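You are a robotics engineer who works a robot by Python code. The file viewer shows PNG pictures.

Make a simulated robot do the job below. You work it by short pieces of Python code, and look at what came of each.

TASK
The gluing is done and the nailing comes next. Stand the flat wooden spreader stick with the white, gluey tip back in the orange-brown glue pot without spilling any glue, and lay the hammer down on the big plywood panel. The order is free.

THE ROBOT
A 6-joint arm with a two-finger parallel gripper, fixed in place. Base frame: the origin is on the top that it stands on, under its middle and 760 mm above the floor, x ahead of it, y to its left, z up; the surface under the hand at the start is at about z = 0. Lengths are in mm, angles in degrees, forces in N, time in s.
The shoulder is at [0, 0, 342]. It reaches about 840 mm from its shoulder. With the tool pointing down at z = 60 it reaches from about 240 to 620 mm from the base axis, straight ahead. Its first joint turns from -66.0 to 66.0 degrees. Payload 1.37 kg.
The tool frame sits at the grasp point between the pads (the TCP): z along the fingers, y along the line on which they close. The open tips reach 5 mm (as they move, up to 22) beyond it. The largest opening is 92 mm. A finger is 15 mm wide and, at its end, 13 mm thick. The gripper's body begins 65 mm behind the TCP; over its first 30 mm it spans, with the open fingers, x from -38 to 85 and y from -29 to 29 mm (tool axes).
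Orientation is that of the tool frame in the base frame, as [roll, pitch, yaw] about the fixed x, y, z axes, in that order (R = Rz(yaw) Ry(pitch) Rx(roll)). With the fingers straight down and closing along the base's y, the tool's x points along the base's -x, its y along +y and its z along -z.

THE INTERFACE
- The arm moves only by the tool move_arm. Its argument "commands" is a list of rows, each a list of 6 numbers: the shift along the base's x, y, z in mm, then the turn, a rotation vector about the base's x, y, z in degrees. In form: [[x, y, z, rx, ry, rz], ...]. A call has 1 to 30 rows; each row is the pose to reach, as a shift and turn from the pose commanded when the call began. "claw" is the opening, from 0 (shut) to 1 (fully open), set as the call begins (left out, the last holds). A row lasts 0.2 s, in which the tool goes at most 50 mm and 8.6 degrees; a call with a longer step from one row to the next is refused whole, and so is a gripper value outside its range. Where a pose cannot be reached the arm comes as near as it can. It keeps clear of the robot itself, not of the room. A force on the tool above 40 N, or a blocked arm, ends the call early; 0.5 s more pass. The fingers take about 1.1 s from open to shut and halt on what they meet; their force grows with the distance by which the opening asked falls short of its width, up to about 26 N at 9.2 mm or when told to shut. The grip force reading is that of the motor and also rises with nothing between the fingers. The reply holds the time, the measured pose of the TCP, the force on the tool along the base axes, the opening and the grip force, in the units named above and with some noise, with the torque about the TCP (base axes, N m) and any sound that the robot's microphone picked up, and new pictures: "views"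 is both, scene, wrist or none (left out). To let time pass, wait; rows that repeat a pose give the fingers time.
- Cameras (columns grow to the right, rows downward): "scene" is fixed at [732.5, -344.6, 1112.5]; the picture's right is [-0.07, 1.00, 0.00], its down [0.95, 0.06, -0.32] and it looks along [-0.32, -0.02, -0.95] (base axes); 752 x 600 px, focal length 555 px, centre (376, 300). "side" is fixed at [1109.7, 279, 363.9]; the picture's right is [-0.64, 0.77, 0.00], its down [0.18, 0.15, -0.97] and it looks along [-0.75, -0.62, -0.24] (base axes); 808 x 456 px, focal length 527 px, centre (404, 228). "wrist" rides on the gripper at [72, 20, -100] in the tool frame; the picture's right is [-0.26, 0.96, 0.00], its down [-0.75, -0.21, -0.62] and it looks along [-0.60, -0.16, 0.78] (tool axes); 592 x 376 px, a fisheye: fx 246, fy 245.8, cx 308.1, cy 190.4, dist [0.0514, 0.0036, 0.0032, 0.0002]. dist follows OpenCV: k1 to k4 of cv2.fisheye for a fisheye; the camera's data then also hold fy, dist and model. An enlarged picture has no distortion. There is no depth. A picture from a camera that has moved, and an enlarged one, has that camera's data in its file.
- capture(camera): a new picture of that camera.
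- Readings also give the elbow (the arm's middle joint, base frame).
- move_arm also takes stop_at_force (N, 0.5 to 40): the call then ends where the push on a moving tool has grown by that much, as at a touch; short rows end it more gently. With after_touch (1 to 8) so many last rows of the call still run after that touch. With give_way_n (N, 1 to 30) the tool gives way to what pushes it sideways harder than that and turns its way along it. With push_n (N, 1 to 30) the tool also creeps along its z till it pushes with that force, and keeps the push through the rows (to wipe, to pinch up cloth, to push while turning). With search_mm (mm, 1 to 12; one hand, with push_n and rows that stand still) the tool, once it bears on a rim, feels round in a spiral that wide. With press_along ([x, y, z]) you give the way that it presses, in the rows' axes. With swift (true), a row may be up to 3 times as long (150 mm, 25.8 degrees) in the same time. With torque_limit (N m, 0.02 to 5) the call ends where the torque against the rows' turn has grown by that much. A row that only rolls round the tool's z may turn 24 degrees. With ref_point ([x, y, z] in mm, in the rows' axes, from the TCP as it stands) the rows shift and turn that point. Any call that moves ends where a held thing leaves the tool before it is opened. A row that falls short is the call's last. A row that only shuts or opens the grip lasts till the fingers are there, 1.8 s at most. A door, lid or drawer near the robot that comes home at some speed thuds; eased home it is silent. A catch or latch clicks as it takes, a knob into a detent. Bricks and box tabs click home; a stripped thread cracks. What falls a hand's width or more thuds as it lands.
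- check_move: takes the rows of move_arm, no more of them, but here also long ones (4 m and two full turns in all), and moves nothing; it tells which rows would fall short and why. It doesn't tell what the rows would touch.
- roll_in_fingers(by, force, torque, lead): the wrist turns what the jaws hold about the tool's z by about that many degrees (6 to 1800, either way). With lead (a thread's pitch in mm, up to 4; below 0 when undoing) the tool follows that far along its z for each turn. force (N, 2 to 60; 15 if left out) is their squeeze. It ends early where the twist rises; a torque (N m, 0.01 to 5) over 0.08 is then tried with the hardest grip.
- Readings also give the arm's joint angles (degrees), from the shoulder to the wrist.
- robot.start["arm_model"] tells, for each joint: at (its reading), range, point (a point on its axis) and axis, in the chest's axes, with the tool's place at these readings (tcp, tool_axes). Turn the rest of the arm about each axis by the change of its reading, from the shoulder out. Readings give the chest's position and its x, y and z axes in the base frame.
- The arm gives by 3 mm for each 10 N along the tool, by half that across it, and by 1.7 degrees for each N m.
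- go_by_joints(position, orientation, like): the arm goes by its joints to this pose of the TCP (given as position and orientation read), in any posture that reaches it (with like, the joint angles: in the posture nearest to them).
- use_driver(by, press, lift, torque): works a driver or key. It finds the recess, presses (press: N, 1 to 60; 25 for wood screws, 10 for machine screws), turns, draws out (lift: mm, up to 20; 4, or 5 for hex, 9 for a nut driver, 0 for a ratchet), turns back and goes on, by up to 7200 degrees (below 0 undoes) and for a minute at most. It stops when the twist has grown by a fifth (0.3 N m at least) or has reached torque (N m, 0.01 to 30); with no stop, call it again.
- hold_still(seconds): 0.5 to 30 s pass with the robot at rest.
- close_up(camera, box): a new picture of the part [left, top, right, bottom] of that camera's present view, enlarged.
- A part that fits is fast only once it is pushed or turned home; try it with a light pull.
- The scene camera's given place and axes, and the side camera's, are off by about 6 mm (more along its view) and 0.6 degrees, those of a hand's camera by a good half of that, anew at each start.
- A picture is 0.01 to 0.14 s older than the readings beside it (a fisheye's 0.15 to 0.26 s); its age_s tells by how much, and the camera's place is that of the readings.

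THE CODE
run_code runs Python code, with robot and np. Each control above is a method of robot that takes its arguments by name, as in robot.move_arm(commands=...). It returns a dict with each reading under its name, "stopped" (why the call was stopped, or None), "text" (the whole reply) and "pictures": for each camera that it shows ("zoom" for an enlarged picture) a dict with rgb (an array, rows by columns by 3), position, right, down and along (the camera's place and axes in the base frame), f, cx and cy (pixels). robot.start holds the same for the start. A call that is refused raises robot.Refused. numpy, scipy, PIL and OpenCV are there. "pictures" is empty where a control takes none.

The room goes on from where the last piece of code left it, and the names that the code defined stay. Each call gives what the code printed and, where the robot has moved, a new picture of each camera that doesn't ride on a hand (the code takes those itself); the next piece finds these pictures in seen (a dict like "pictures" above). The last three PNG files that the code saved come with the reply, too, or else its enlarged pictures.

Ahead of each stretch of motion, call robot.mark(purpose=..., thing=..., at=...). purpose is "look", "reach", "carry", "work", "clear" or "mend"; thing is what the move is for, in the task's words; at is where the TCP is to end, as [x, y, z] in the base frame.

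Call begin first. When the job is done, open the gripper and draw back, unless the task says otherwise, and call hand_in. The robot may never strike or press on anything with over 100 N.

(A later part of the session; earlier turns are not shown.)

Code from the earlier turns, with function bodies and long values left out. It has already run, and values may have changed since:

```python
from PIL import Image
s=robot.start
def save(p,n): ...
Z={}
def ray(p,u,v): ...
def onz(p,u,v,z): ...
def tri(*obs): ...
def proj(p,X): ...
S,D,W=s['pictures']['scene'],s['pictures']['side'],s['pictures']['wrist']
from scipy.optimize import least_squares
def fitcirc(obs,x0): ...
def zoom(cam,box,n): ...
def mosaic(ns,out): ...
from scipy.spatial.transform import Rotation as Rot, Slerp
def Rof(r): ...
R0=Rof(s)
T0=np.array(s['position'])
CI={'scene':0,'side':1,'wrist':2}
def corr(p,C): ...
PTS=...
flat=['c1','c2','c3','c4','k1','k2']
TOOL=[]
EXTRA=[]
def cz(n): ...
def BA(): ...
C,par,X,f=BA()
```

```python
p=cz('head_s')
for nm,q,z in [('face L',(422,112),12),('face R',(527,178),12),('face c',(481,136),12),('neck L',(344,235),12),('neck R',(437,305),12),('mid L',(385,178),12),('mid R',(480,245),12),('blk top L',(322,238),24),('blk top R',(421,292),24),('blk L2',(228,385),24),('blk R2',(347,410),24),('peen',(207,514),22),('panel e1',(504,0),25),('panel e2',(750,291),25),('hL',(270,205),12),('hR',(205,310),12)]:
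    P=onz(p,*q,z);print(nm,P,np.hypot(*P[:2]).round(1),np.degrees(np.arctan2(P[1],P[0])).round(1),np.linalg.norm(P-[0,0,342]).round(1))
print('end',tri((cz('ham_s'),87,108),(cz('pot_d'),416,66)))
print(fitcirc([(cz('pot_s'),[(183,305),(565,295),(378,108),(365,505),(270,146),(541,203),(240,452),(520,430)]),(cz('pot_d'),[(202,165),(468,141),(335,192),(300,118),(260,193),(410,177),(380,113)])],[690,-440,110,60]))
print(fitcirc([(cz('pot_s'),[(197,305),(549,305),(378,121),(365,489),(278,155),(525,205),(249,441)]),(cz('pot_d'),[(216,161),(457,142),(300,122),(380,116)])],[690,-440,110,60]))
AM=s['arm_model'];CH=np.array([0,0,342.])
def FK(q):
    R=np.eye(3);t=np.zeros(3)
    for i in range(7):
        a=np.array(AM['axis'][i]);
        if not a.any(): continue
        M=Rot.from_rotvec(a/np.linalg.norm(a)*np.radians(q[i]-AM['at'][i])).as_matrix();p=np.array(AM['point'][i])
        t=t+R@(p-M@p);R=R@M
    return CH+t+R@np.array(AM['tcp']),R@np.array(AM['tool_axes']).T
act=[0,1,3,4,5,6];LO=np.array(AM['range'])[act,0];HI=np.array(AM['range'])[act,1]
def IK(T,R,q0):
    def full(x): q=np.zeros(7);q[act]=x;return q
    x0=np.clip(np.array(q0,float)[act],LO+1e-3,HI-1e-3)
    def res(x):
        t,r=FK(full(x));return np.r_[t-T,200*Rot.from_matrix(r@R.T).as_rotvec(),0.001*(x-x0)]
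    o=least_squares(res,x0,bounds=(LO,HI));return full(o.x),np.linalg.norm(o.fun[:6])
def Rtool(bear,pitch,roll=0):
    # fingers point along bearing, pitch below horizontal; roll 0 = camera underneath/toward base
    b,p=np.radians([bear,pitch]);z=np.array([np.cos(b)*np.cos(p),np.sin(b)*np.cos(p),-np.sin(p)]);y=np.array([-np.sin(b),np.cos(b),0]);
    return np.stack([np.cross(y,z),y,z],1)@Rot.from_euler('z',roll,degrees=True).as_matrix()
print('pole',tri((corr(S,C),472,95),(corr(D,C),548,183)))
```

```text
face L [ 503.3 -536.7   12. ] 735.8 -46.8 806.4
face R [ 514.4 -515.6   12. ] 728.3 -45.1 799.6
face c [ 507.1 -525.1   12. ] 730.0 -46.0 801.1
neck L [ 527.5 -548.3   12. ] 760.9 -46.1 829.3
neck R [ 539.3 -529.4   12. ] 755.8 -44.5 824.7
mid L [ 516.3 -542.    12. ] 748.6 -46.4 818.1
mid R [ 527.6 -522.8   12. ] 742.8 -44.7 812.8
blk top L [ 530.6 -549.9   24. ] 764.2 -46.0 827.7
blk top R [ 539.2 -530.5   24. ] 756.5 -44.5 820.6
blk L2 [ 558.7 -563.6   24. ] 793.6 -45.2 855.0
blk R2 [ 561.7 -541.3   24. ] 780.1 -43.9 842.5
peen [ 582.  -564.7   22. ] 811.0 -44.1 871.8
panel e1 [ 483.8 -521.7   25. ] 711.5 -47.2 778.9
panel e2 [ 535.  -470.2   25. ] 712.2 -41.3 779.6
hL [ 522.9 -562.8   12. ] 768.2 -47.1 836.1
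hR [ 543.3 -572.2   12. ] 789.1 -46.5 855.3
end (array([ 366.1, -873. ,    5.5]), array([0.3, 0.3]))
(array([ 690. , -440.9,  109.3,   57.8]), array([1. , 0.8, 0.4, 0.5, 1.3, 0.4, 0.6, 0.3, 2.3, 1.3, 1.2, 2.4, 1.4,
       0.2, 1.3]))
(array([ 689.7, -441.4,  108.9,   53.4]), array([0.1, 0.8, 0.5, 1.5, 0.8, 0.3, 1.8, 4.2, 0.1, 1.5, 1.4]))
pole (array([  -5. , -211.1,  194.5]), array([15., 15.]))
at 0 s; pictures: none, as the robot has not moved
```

```python
CT=np.array(AM['tcp'])+CH; CR=np.array(AM['tool_axes']).T; CR=Rot.from_matrix(CR).as_matrix()
def rows(poses):
    return [list(map(float,np.r_[T-CT,Rot.from_matrix(R@CR.T).as_rotvec(degrees=True)])) for T,R in poses]
def resample(dense,v=45,w=8.3,ramp=2.5):
    # dense list of poses -> rows with eased start and end
    c=[0]
    for (a,A),(b,B) in zip(dense[:-1],dense[1:]):
        c.append(c[-1]+max(np.linalg.norm(b-a)/v,np.degrees(Rot.from_matrix(B@A.T).magnitude())/w,1e-9))
    c=np.array(c);n=1
    while True:
        k=np.arange(n);sp=np.minimum(1,np.minimum(k+1,n-k)/ramp)
        if sp.sum()>=c[-1]: break
        n+=1
    u=np.minimum(np.cumsum(sp)/sp.sum()*c[-1],c[-1])
    P=np.array([d[0] for d in dense]);sl=Slerp(c,Rot.from_matrix([d[1] for d in dense]))
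    return [(np.array([np.interp(x,c,P[:,i]) for i in range(3)]),sl(x).as_matrix()) for x in u]
def line(T,R=None,T0=None,R0=None,n=40):
    T0=CT if T0 is None else T0;R0=CR if R0 is None else R0;R=R0 if R is None else R
    sl=Slerp([0,1],Rot.from_matrix([R0,R]))
    return [(T0+(np.array(T)-T0)*t,sl(t).as_matrix()) for t in np.linspace(0,1,n)]
def go(poses,**kw):
    global CT,CR,last
    assert len(poses)<=30
    last=robot.move_arm(commands=rows(poses),**kw)
    if last['stopped']: CT=np.array(last['position']);CR=Rof(last)
    else: CT,CR=poses[-1][0].copy(),poses[-1][1].copy()
    print(last['text']);print('cmd',CT);return last
face=np.array([507.1,-525.1,0]);hb=-28.;ha=np.array([np.cos(np.radians(hb)),np.sin(np.radians(hb)),0])
RH=Rtool(hb,44,180);TH=face+7.4*ha+[0,0,23.3]
qh,e=IK(TH,RH,[50,90,0,30,30,30,155]);print(TH,qh,e)
TP=TH-RH[:,2]*45+[0,0,20]
qp,e=IK(TP,RH,qh);print(TP,qp,e)
q0=np.array(AM['at'])
dense=[FK(q0+(qp-q0)*t) for t in np.linspace(0,1,100)];dense[-1]=(TP,RH)
path=resample(dense,w=8.5,ramp=2);print(len(path));print(np.array([p[0] for p in path]))
print(robot.check_move(commands=rows(path[:29]+[(TH,RH)]))['text'])
```

```text
[ 513.6 -528.6   23.3] [ 49.9  93.1   0.   31.5  54.   19.3 112. ] 0.0001444635800233263
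[ 485.1 -513.4   74.6] [51.1 77.7  0.  57.9 87.  16.4 76.6] 0.0001499985421084509
26
[[ 223.3 -273.1  342.6]
 [ 243.3 -282.9  336. ]
 [ 262.9 -293.   329.1]
 [ 281.9 -303.3  322. ]
 [ 300.3 -313.9  314.7]
 [ 318.1 -324.6  307. ]
 [ 335.1 -335.5  299. ]
 [ 351.3 -346.5  290.7]
 [ 366.8 -357.6  282. ]
 [ 381.4 -368.7  272.9]
 [ 395.1 -379.9  263.4]
 [ 407.9 -391.   253.5]
 [ 419.8 -402.1  243.1]
 [ 430.7 -413.   232.3]
 [ 440.7 -423.7  221. ]
 [ 449.6 -434.3  209.3]
 [ 457.6 -444.5  197.1]
 [ 464.5 -454.4  184.4]
 [ 470.5 -464.   171.2]
 [ 475.4 -473.1  157.6]
 [ 479.3 -481.7  143.5]
 [ 482.3 -489.9  128.9]
 [ 484.3 -497.4  113.9]
 [ 485.3 -504.3   98.5]
 [ 485.4 -510.5   82.6]
 [ 485.1 -513.4   74.6]]
would fall short: row 23 (row 23: the arm is stretched; short by 14.0 mm and 282.0 degrees; another posture of the arm reaches the last pose)
at 0 s; pictures: scene, side
```

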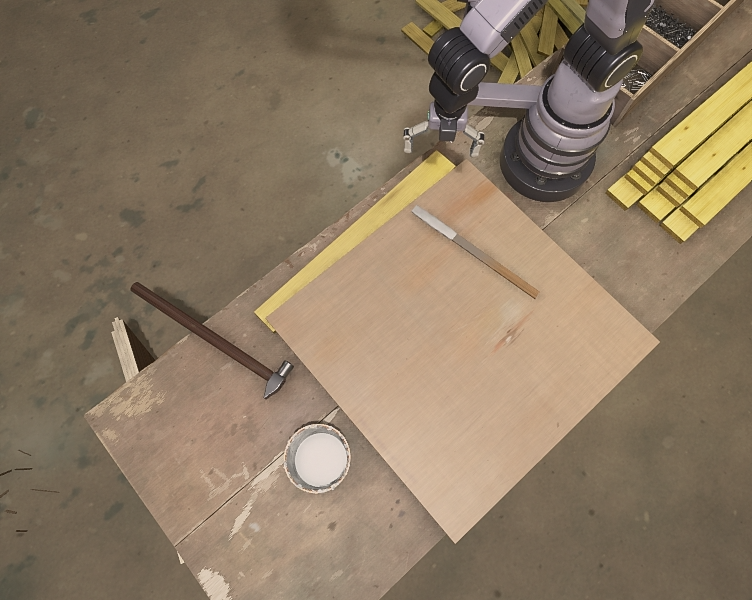

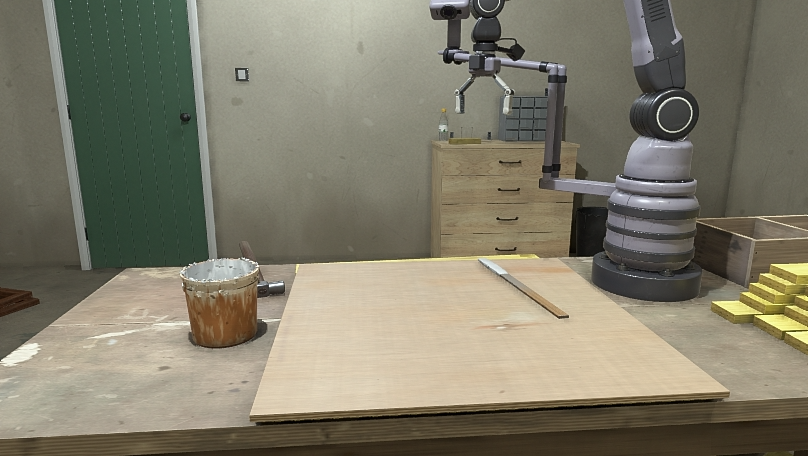

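```python
def rows(poses):
    out=[];prev=np.zeros(3)
    for T,R in poses:
        v=Rot.from_matrix(R@CR.T).as_rotvec(degrees=True);n=np.linalg.norm(v)
        if n>1:
            v2=v*(n-360)/n
            if np.linalg.norm(v2-prev)<np.linalg.norm(v-prev): v=v2
        prev=v;out.append(list(map(float,np.r_[T-CT,v])))
    return out
path=resample(dense,w=8.0,ramp=2)
rw=np.array(rows(path));print(len(rw),np.linalg.norm(np.diff(rw[:,3:],axis=0),axis=1))
print(robot.check_move(commands=rows(path[:29]+[(TH,RH)]))['text'])
print(robot.check_move(commands=rows(path[1::2]+[(TP,RH),(TH,RH),(TH+2*ha,RH),(TH+4*ha,RH),(TH+6*ha,RH),(TH+8*ha,RH),(TH+10*ha,RH)]))['text'],len(path[1::2]))
```

```text
28 [7.7 7.7 7.7 7.7 7.7 7.7 7.7 7.7 7.7 7.7 7.7 7.7 7.8 7.8 7.8 7.8 7.8 7.8
 7.8 7.9 7.9 7.9 8.  8.  8.1 8.2 4.1]
every row is in reach
every row is in reach 14
at 0 s; pictures: scene, side
```

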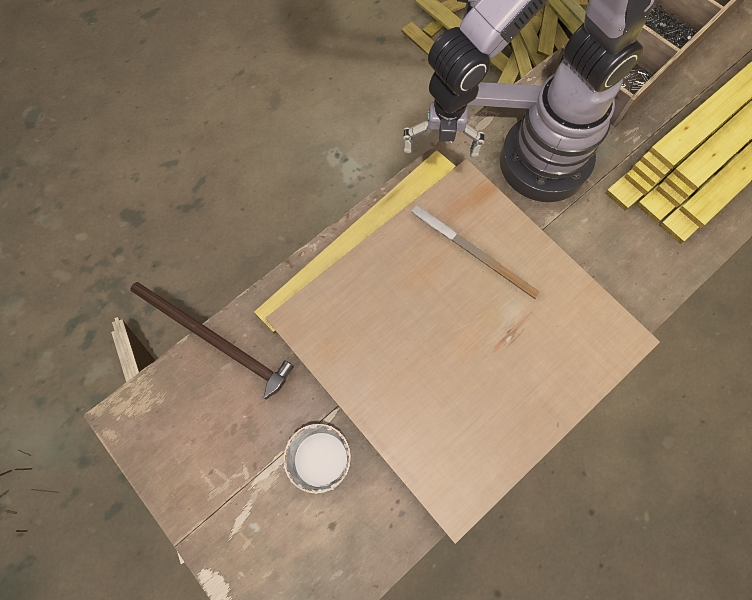

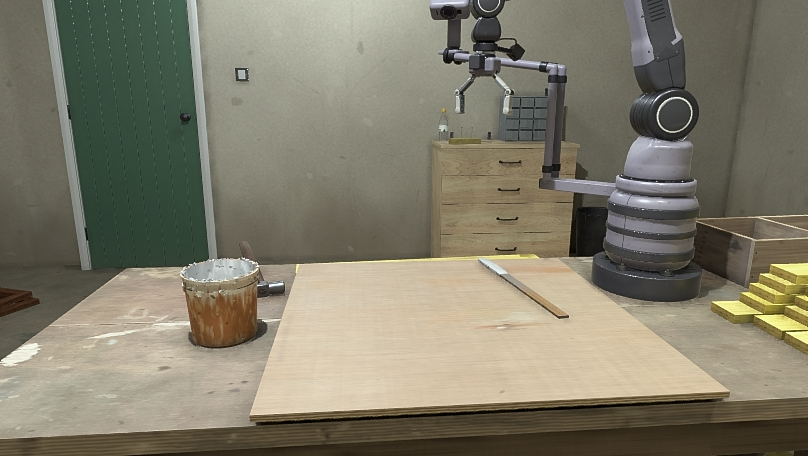

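```python
robot.mark(purpose='reach',thing='hammer',at=[float(x) for x in TH])
r1=go(path,claw=0.45,views='wrist')
def zoom(cam,box,n):
    r=robot.close_up(camera=cam,box=[float(b) for b in box]); p=r['pictures']['zoom']; save(p,n+'.png'); Z[n]=p; p['cam']=cam; p['Rt']=Rof(last); return p
def zat(cam,Xp,half,n):
    u,v=proj(corr(S if cam=='scene' else D,C),Xp); hv=half*(600/752 if cam=='scene' else 456/808)
    return zoom(cam,[u-half,v-hv,u+half,v+hv],n)
zat('scene',(TH+TP)/2,55,'p1_s');zat('side',(TH+TP)/2,70,'p1_d');zoom('wrist',[210,90,410,290],'p1_w')
```

```text
clock: 6.1
position: [485.0, -513.3, 75.1]
orientation: [179.9, -46.2, -27.8]
force: [0.2, -1.0, 0.3]
moment: [0.02, 0.01, 0.02]
width: 41.4
grasp_force: 0.1
joint angles: [51.1, 77.7, 0.0, 57.7, 87.3, 16.6, 76.2]
elbow: [222.1, -276.5, 387.2]
joints allow a turn about the tool's z of: [90.0, -250.0]
chest position: [-0.1, -0.5, 342.3]
chest axes: [[1.0, 0.0, 0.0], [0.0, 1.0, 0.0], [0.0, 0.0, 1.0]]
cmd [ 485.1 -513.4   74.6]
at 6 s; pictures: scene, side, p1_s.png, p1_d.png, p1_w.png
```

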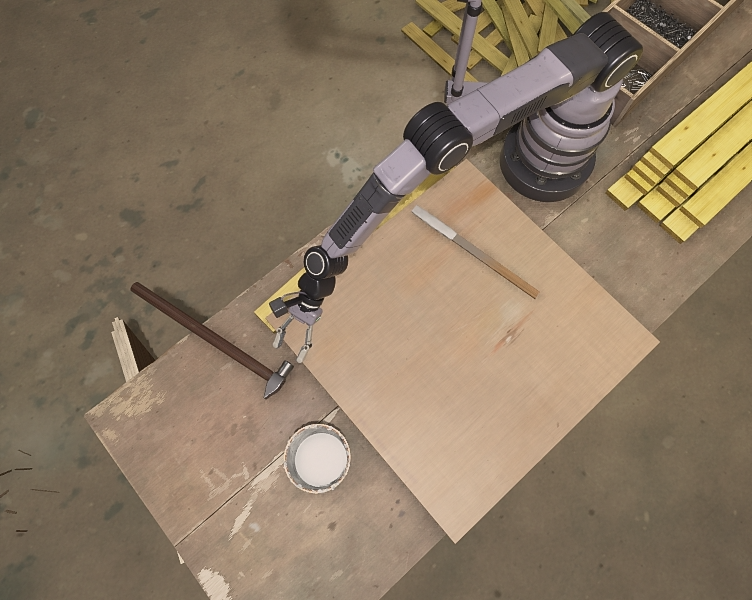

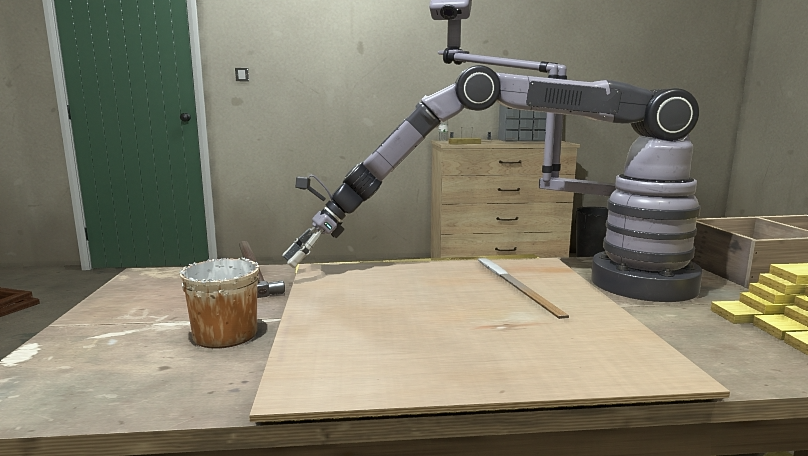

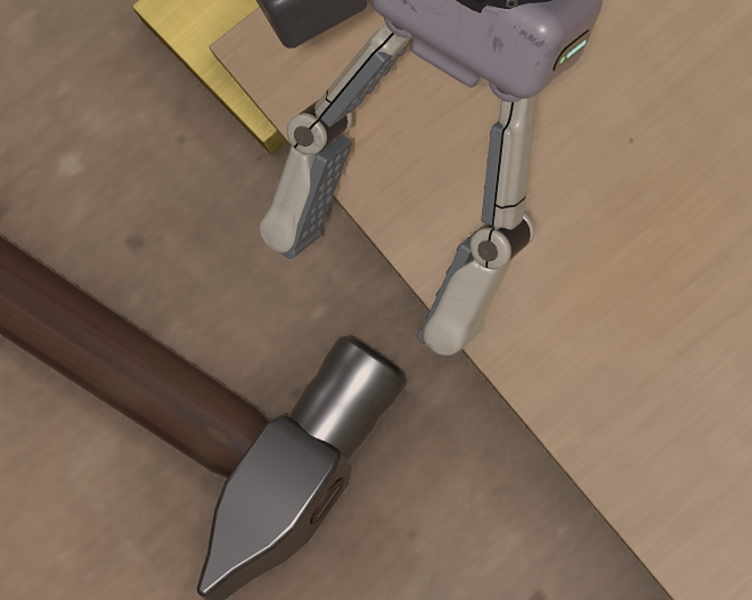

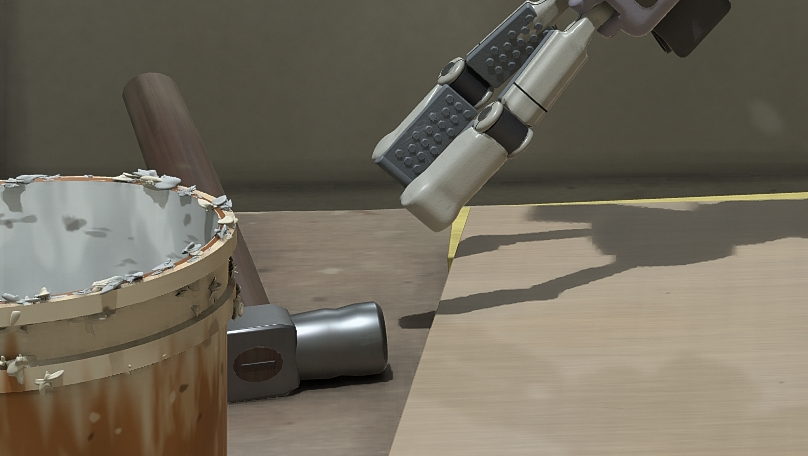

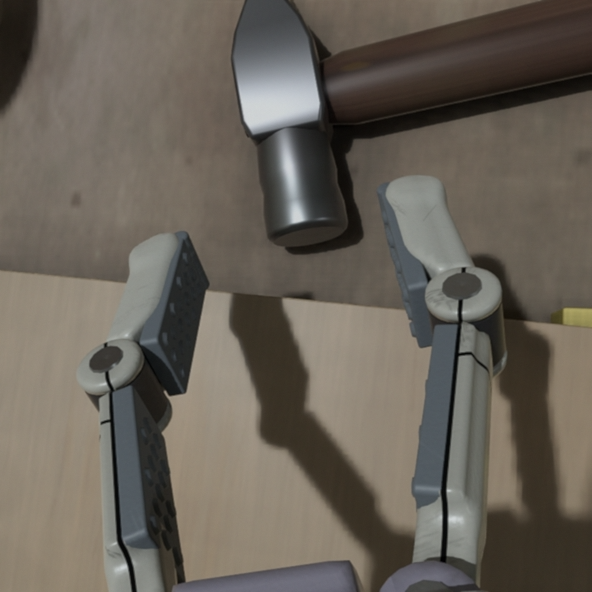

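```python
T1=np.array(r1['position']);R1=Rof(r1)
def tl(P,T=None,R=None): 
    T=np.array(last['position']) if T is None else T;R=Rof(last) if R is None else R
    return R.T@(P-T)
for nm,o in [('kn+',[('p1_s',304,135),('p1_d',449,69)]),('kn-',[('p1_s',487,250),('p1_d',486,114)]),('tip+ top',[('p1_s',291,257),('p1_d',376,161)]),('tip+ low',[('p1_s',320,234),('p1_d',407,190)]),
   ('kn+ w',[('p1_w',461,286),('p1_d',449,69)]),('kn- w',[('p1_w',106,358),('p1_d',486,114)]),('tip+ top w',[('p1_w',380,184),('p1_d',376,161)])]:
    P,e=tri(*[(cz(n),u,v) for n,u,v in o]);print(nm,tl(P),e)
p=cz('p1_w')
for nm,q,z in [('face L',(267,234),12),('face R',(347,223),12),('face top',(306,226),23),('neck L',(259,145),12),('neck R',(332,135),12),('blk L',(252,137),24),('blk R',(324,124),24),('e1',(0,271),25),('e2',(560,324),25)]:
    P=onz(p,*q,z);d=P-face;print(nm,P,round(d@ha,1),round(d@np.cross([0,0,1],ha),1),np.hypot(*P[:2]).round(1))
print(tri((cz('head_s'),421,292),(cz('head_d'),385,190)),tri((cz('p1_w'),252,137),(cz('head_d'),385,190)))
```

```text
kn+ [  8.9  32.  -18.1] [0.4 0.4]
kn- [  8.9 -29.2 -17.9] [0.5 0.5]
tip+ top [ 8.1 22.9 20.8] [0.1 0.1]
tip+ low [-7.5 23.  21.2] [0.5 0.5]
kn+ w [  7.7  30.  -19.6] [1.9 1.9]
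kn- w [  7.8 -30.8 -19.6] [1.8 1.8]
tip+ top w [ 6.8 21.2 19.7] [2. 2.]
face L [ 514.6 -512.8   12. ] 0.9 14.4 726.5
face R [ 501.6 -533.    12. ] -1.2 -9.6 731.9
face top [ 505.7 -523.    23. ] -2.2 1.2 727.5
neck L [ 537.9 -528.    12. ] 28.6 12.0 753.7
neck R [ 525.3 -546.5   12. ] 26.1 -10.3 758.0
blk L [ 535.9 -527.4   24. ] 26.5 11.5 751.9
blk R [ 524.9 -545.1   24. ] 25.1 -9.3 756.7
e1 [ 555.  -444.2   25. ] 4.3 94.0 710.9
e2 [ 443.  -556.4   25. ] -41.9 -57.8 711.2
(array([ 539.2, -530.8,   23. ]), array([0.2, 0.2])) (array([ 538.4, -528.8,   22.5]), array([2.1, 2.1]))
at 6 s; pictures: none, as the robot has not moved
```

```python
hl=np.cross([0,0,1],ha)
TH=face+7.2*ha+1.3*hl+[0,0,23.0]
robot.mark(purpose='reach',thing='hammer',at=[float(x) for x in TH])
r=go(resample(line(TH),v=14,ramp=3))
if not r['stopped'] and np.linalg.norm(r['force'])<4:
    r=go([(CT,CR)],claw=0.0)
zat('scene',TH,55,'p2_s');zat('side',TH,70,'p2_d');zoom('wrist',[210,90,410,290],'p2_w')
```

```text
clock: 7.8
position: [515.0, -526.7, 22.8]
orientation: [179.7, -46.1, -27.6]
force: [-0.7, -1.0, 0.9]
moment: [0.01, -0.02, 0.01]
width: 41.4
grasp_force: 0.1
joint angles: [49.7, 92.9, 0.0, 31.9, 55.3, 19.1, 110.5]
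elbow: [229.9, -272.6, 292.2]
joints allow a turn about the tool's z of: [60.0, -280.0]
chest position: [-0.1, -0.5, 342.3]
chest axes: [[1.0, 0.0, 0.0], [0.0, 1.0, 0.0], [0.0, 0.0, 1.0]]
cmd [ 514.1 -527.3   23. ]
clock: 8.8
position: [514.9, -526.4, 22.4]
orientation: [179.9, -46.3, -28.0]
force: [0.9, 0.1, -0.1]
mean force: [0.27, 0.08, 0.15]
moment: [0.04, -0.01, -0.09]
width: 23.6
grasp_force: 25.7
joint angles: [49.7, 93.0, 0.0, 31.7, 54.9, 19.0, 111.2]
elbow: [229.9, -272.6, 292.2]
joints allow a turn about the tool's z of: [60.0, -280.0]
chest position: [-0.1, -0.5, 342.3]
chest axes: [[1.0, 0.0, 0.0], [0.0, 1.0, 0.0], [0.0, 0.0, 1.0]]
cmd [ 514.1 -527.3   23. ]
at 9 s; pictures: scene, side, p2_s.png, p2_d.png, p2_w.png
```

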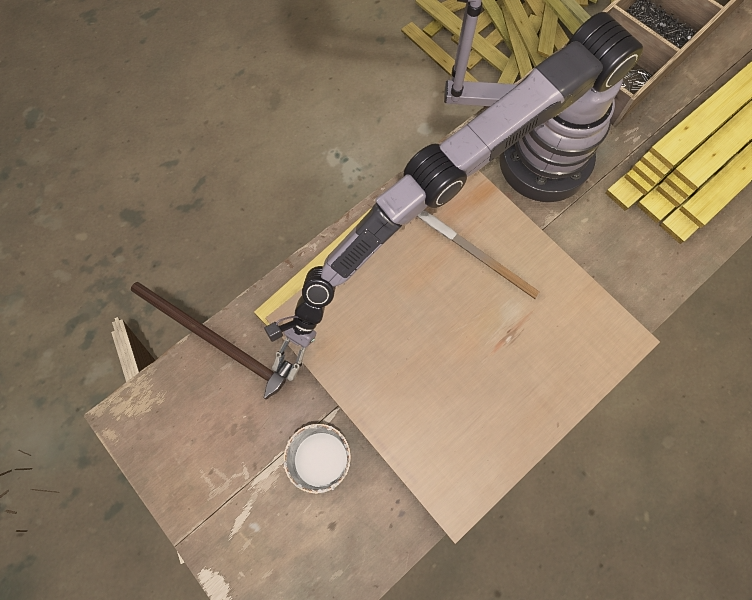

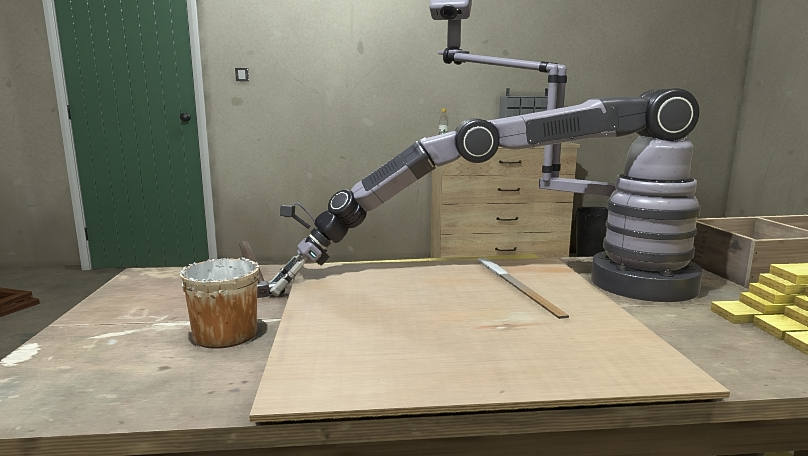

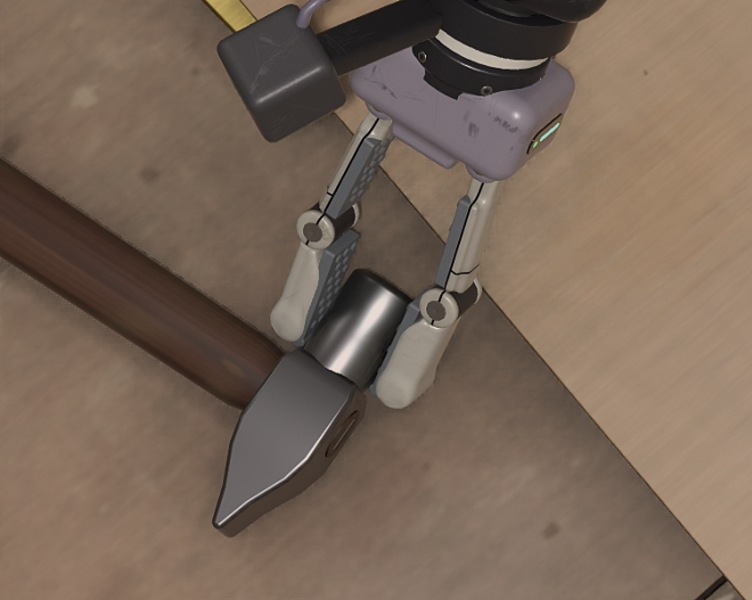

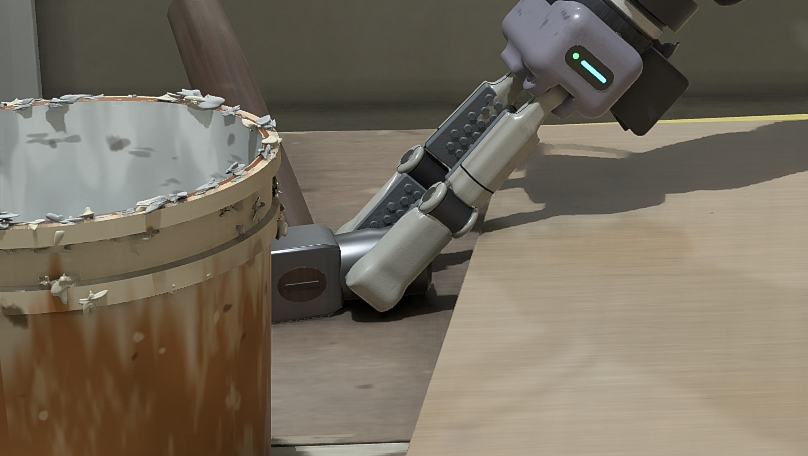

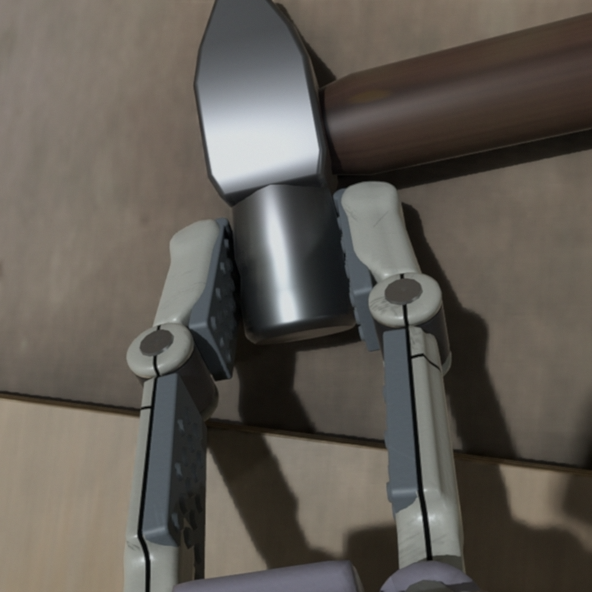

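```python
TL=TH+[0,0,42]+np.array([-3,12,0])
robot.mark(purpose='carry',thing='hammer',at=[float(x) for x in TL])
from scipy.interpolate import CubicSpline
def bez(P,R=None,n=80,rt=lambda t:t):
    P=[np.array(p,float) for p in P];sl=Slerp([0,1],Rot.from_matrix([CR,CR if R is None else R]));out=[]
    for t in np.linspace(0,1,n):
        Q=P
        while len(Q)>1: Q=[a+(b-a)*t for a,b in zip(Q[:-1],Q[1:])]
        out.append((Q[0],sl(np.clip(rt(t),0,1)).as_matrix()))
    return out
r=go(resample(bez([CT,CT+[0,0,32],TL]),v=11,ramp=2.5))
zat('side',TL+[0,0,20],80,'p3_d');zoom('wrist',[210,90,410,290],'p3_w')
```

```text
clock: 10.5
position: [511.3, -515.4, 65.2]
orientation: [-179.9, -46.0, -27.9]
force: [-0.2, 0.3, -3.4]
moment: [0.07, 0.04, -0.01]
width: 23.6
grasp_force: 25.8
joint angles: [49.3, 82.4, 0.0, 48.0, 70.2, 16.1, 95.4]
elbow: [237.5, -271.3, 360.2]
joints allow a turn about the tool's z of: [70.0, -270.0]
chest position: [-0.1, -0.5, 342.3]
chest axes: [[1.0, 0.0, 0.0], [0.0, 1.0, 0.0], [0.0, 0.0, 1.0]]
cmd [ 511.1 -515.3   65. ]
at 11 s; pictures: scene, side, p3_d.png, p3_w.png
```

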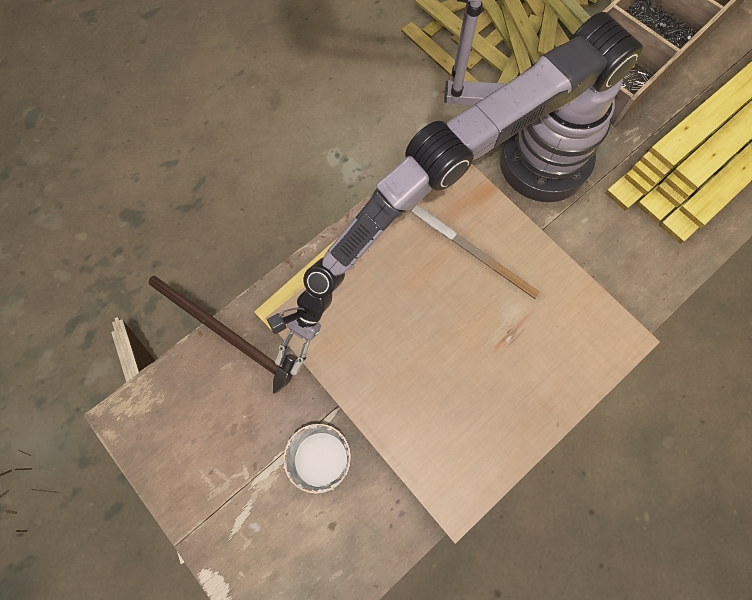

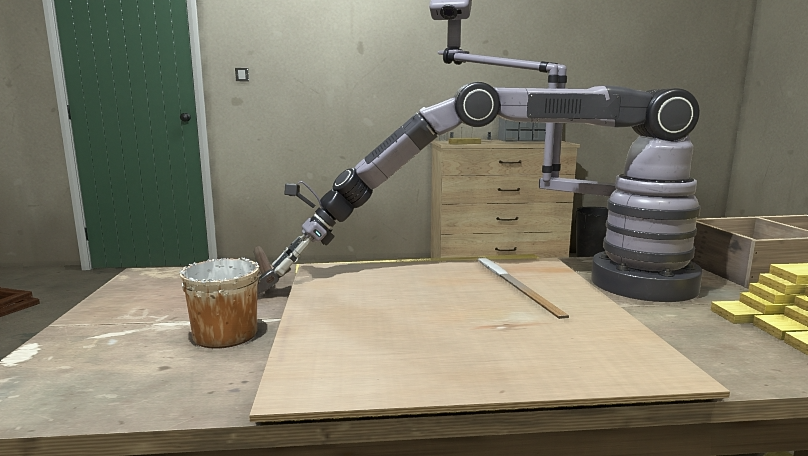

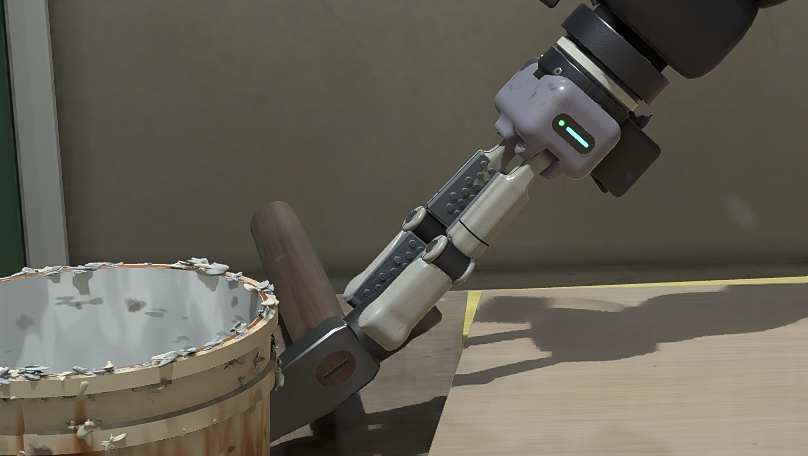

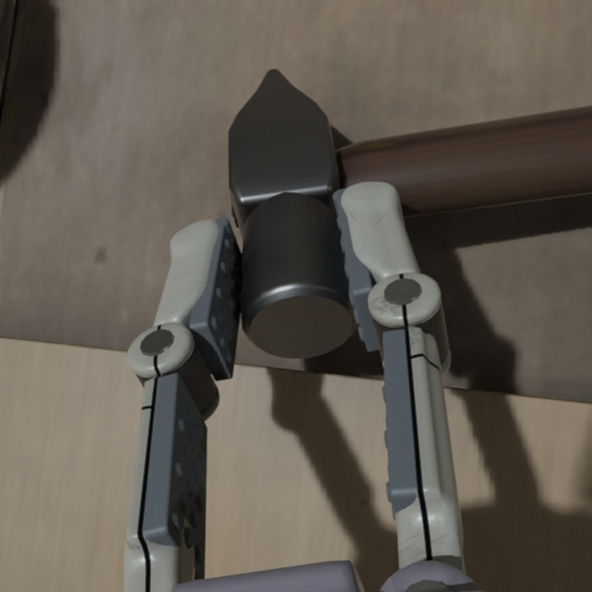

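```python
zat('scene',TL+[10,0,-10],45,'p3_s');zoom('scene',[120,250,330,418],'p3_s2');zat('side',TL+[10,-5,-15],42,'p3_d2')
```

```text
at 11 s; pictures: p3_s.png, p3_s2.png, p3_d2.png
```

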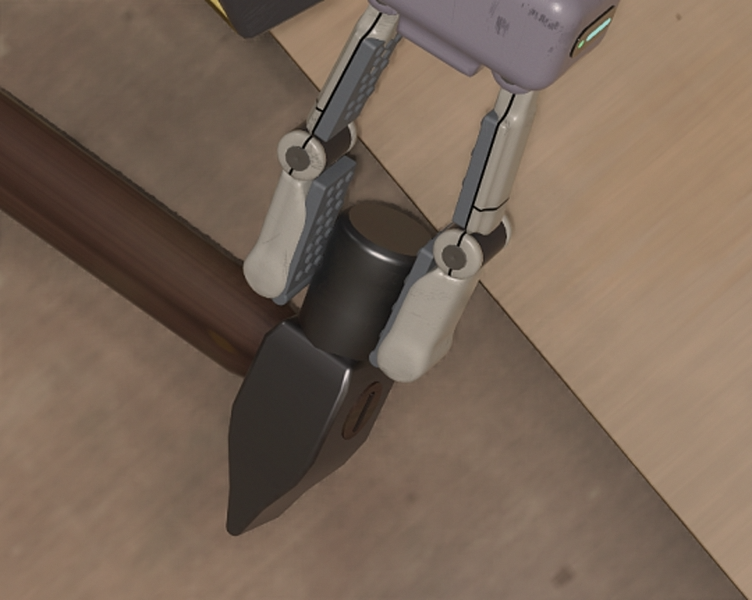

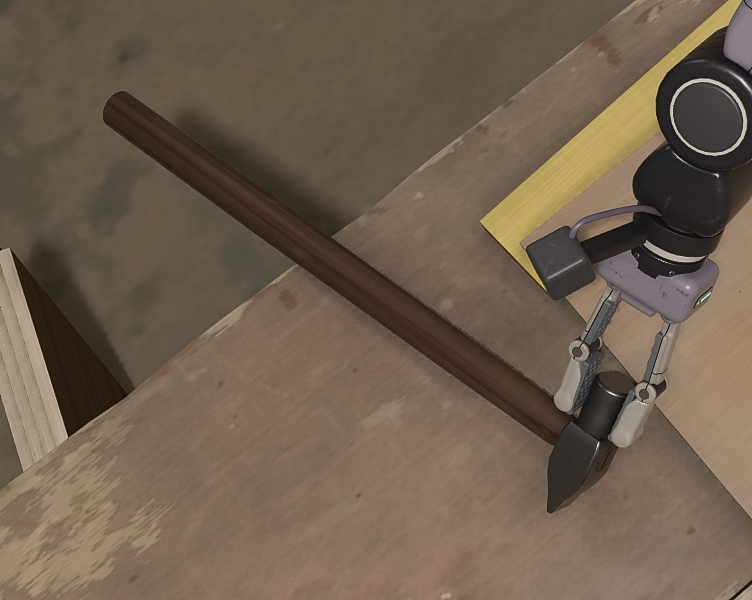

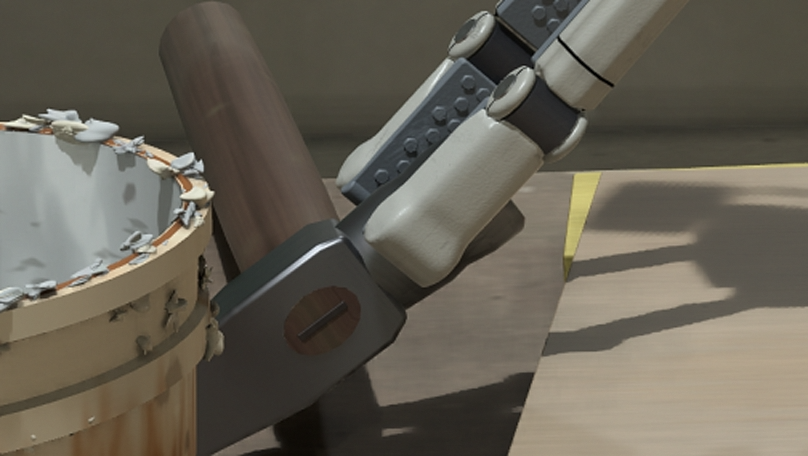

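```python
eye,e=tri((cz('p3_s'),363,410),(cz('p3_d2'),323,321));print('eye',eye,e,tl(eye))
end,e=tri((cz('p3_s2'),116,107),(cz('p3_d2'),200,33));print('end',end,e,tl(end))
fc,e=tri((cz('p3_s'),390,227),(cz('p3_w'),298,326));print('face',fc,e,tl(fc))
bk,e=tri((cz('p3_s'),349,369),(cz('p3_d2'),340,238));print('blk',bk,e,tl(bk))
hd=(end-eye)/np.linalg.norm(end-eye);print(np.linalg.norm(end-eye),np.degrees(np.arcsin(hd[2])),np.degrees(np.arctan2(hd[1],hd[0])))
hc=eye+12.3*hd;print('hc',hc)
for z in (52,56,60,64):
    P=onz(cz('p3_s'),390,227,z);print(P,np.linalg.norm(P-hc),tl(P))
print('table edge',onz(cz('p3_s2'),335,233,0),onz(cz('p3_s2'),300,263,0))
```

```text
eye [ 543.3 -518.1   36.9] [0.3 0.3] [  0.2 -12.5  41. ]
end [ 344.5 -844.2   -7.7] [0.3 0.3] [-47.9 368.7  54.7]
face [ 503.7 -511.8   59.4] [2. 2.] [-10.    0.3  -2. ]
blk [ 536.8 -520.    51.9] [0.2 0.2] [ 7.6 -7.8 27. ]
384.4443101829799 -6.658186878370153 -121.36772043443942
hc [ 537.  -528.6   35.4]
[ 503.2 -514.6   52. ] 40.07938904161231 [-14.7   3.1   3.8]
[ 504.1 -514.    56. ] 41.43806178696677 [-11.5   2.1   1.3]
[ 504.9 -513.3   60. ] 43.153531332126235 [-8.3  1.1 -1.2]
[ 505.8 -512.6   64. ] 45.18517822545234 [-5.2  0.1 -3.6]
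table edge [ 416.  -697.8    0. ] [ 435.5 -715.1    0. ]
at 11 s; pictures: none, as the robot has not moved
```

```python
def ikpath(path,q=None):
    q=np.array(last['joint angles']) if q is None else q;out=[]
    for T,R in path:
        q,e=IK(T,R,q);out.append(np.r_[q,e])
    return np.array(out)
TA=np.array([496,-398,65.]);RA=Rtool(hb+12,44,180)
pathA=resample(bez([CT,CT+[-12,55,0],TA],RA),v=12,ramp=2.5)
print(ikpath(pathA))
print(robot.check_move(commands=rows(pathA))['text'])
c=robot.capture(camera='wrist');print(c['text'])
```

```text
[[ 49.1  81.7   0.   49.7  73.6  16.   91.6   0. ]
 [ 48.9  80.3   0.   53.3  80.9  16.1  83.5   0. ]
 [ 48.6  78.8   0.   57.3  89.   16.5  74.4   0. ]
 [ 48.2  77.4   0.   61.   95.9  17.2  66.6   0. ]
 [ 47.9  76.2   0.   64.4 101.7  18.   59.9   0. ]
 [ 47.5  75.1   0.   67.5 106.5  18.9  54.2   0. ]
 [ 47.   74.1   0.   70.3 110.6  19.9  49.2   0. ]
 [ 46.6  73.1   0.   73.1 114.1  21.   44.9   0. ]
 [ 46.   72.3   0.   75.6 117.1  22.   41.2   0. ]
 [ 45.5  71.5   0.   78.  119.6  23.   37.8   0. ]
 [ 45.   70.9   0.   79.8 121.5  23.8  35.4   0. ]
 [ 44.8  70.6   0.   80.7 122.3  24.2  34.3   0. ]]
every row is in reach
taken
at 11 s; pictures: scene, side
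```

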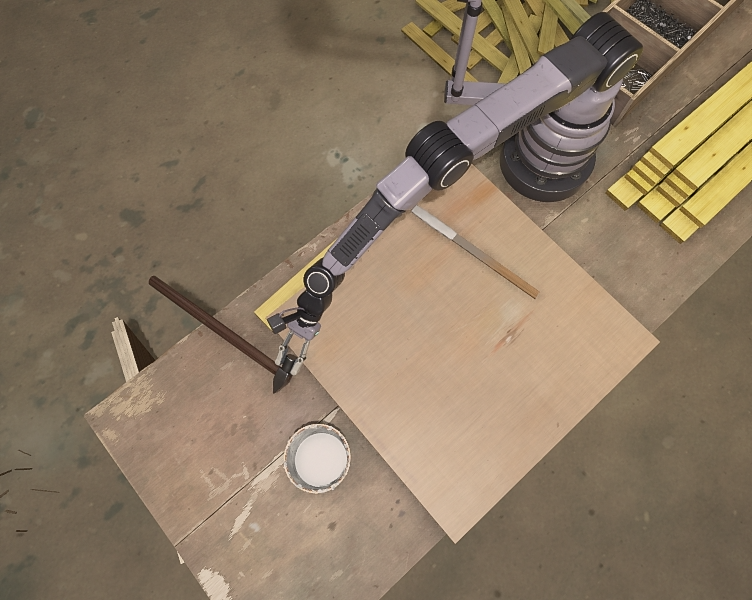

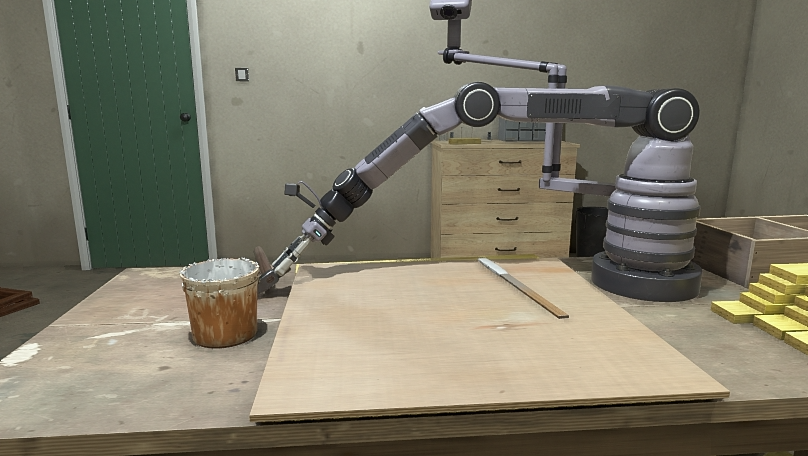

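```python
robot.mark(purpose='carry',thing='hammer',at=[float(x) for x in TA])
r=go(pathA,stop_at_force=15)
zat('scene',CT+[10,-20,-10],60,'p4_s');zat('side',CT+[10,-5,-15],55,'p4_d');zoom('wrist',[210,90,410,290],'p4_w')
```

```text
clock: 15.9
position: [495.8, -399.3, 66.3]
orientation: [179.7, -46.0, -15.6]
force: [1.0, -2.4, -1.2]
moment: [-0.23, 0.06, 0.1]
width: 23.6
grasp_force: 25.6
joint angles: [44.9, 70.6, 0.0, 80.5, 122.0, 24.1, 34.4]
elbow: [244.1, -244.3, 431.4]
joints allow a turn about the tool's z of: [130.0, -200.0]
chest position: [-0.1, -0.5, 342.3]
chest axes: [[1.0, 0.0, 0.0], [0.0, 1.0, 0.0], [0.0, 0.0, 1.0]]
cmd [ 496. -398.   65.]
at 16 s; pictures: scene, side, p4_s.png, p4_d.png, p4_w.png
```

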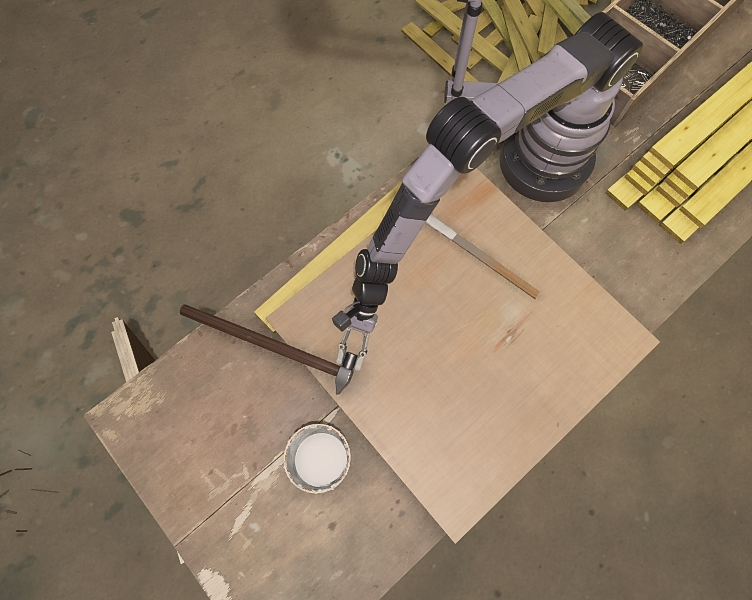

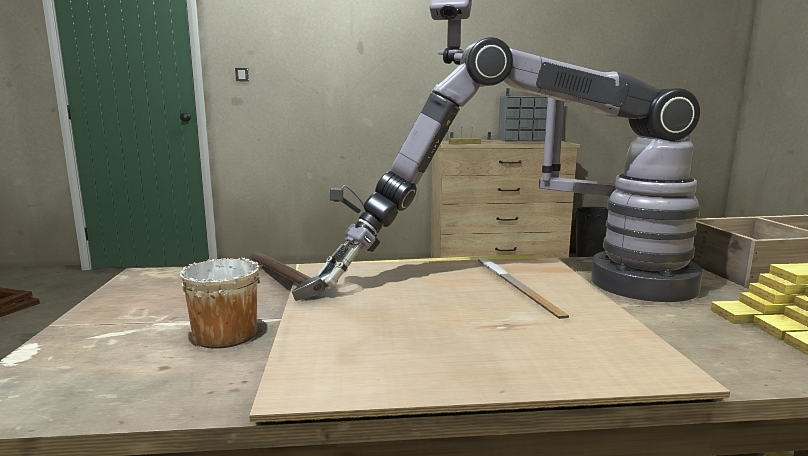

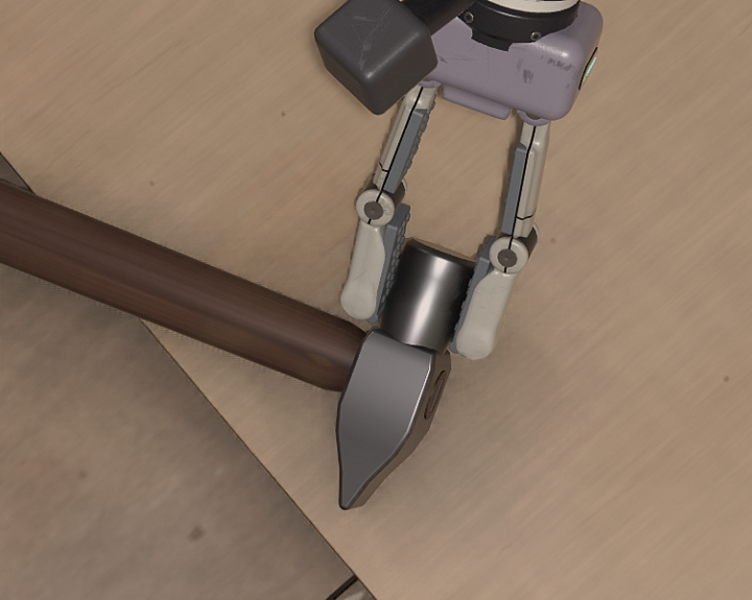

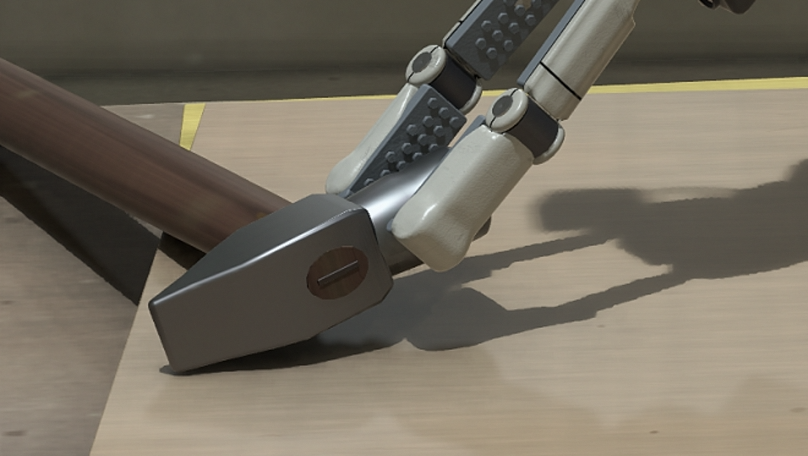

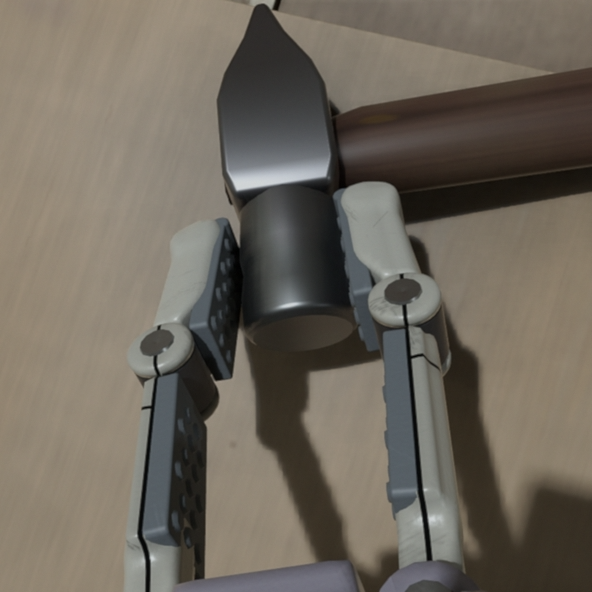

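```python
eye,e=tri((cz('p4_s'),436,396),(cz('p4_d'),337,272));print('eye',eye,e,tl(eye))
fc,e=tri((cz('p4_s'),443,253),(cz('p4_w'),301,331));print('face',fc,e,tl(fc))
print('peen',tri((cz('p4_s'),346,508),(cz('p4_d'),149,303)))
zoom('scene',[165,270,375,438],'p4_s2');zoom('side',[235,240,345,305],'p4_d2')
```

```text
eye [ 532.8 -397.4   47.3] [0.2 0.2] [ 10.8 -12.   38.4]
face [ 488.7 -396.6   55.2] [2.4 2.4] [-13.2  -0.8   2.3]
peen (array([ 568.8, -422.3,   43.8]), array([0.2, 0.2]))
at 16 s; pictures: p4_s2.png, p4_d2.png
```

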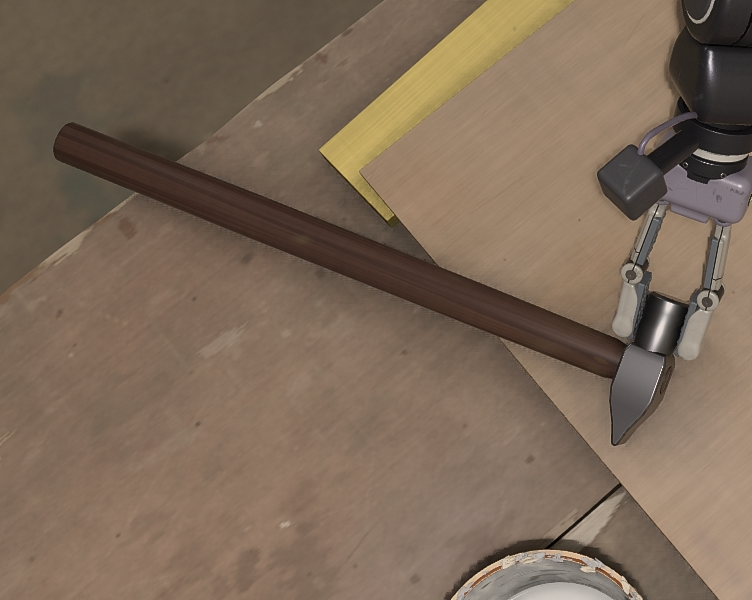

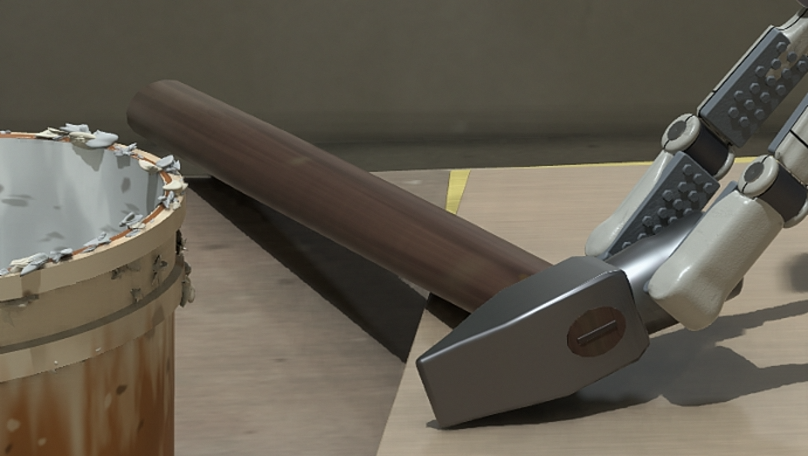

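```python
end,e=tri((cz('p4_s2'),63,143),(cz('p4_d2'),160,110));print(end,e)
TB=np.array([470,-314,49.3]);ha2=np.array([np.cos(np.radians(-16)),np.sin(np.radians(-16)),0])
RB=Rot.from_rotvec(-3*ha2,degrees=True).as_matrix()@RA
pathB=resample(bez([CT,CT+(TB-CT)*[.6,.6,0],TB+[0,0,12],TB],RB),v=16,ramp=3)
print(ikpath(pathB)[-1],robot.check_move(commands=rows(pathB))['text'])
robot.mark(purpose='carry',thing='hammer',at=[float(x) for x in TB])
r=go(pathB)
zat('scene',CT+[10,-40,-10],70,'p5_s');zat('side',CT+[20,-25,-10],65,'p5_d')
```

```text
[ 410.3 -761.2    7.1] [1.3 1.3]
[ 38.5  67.2   0.  100.5 154.9  34.7   3.    0. ] every row is in reach
clock: 17.9
position: [469.4, -316.4, 49.6]
orientation: [175.9, -45.9, -13.4]
force: [-0.8, -3.2, 1.5]
moment: [-0.33, 0.07, -0.05]
width: 23.6
grasp_force: 26.2
joint angles: [38.7, 67.2, 0.0, 100.3, 154.6, 34.4, 3.5]
elbow: [267.7, -213.9, 450.6]
joints allow a turn about the tool's z of: [170.0, -170.0]
chest position: [-0.1, -0.5, 342.3]
chest axes: [[1.0, 0.0, 0.0], [0.0, 1.0, 0.0], [0.0, 0.0, 1.0]]
cmd [ 470.  -314.    49.3]
at 18 s; pictures: scene, side, p5_s.png, p5_d.png
```

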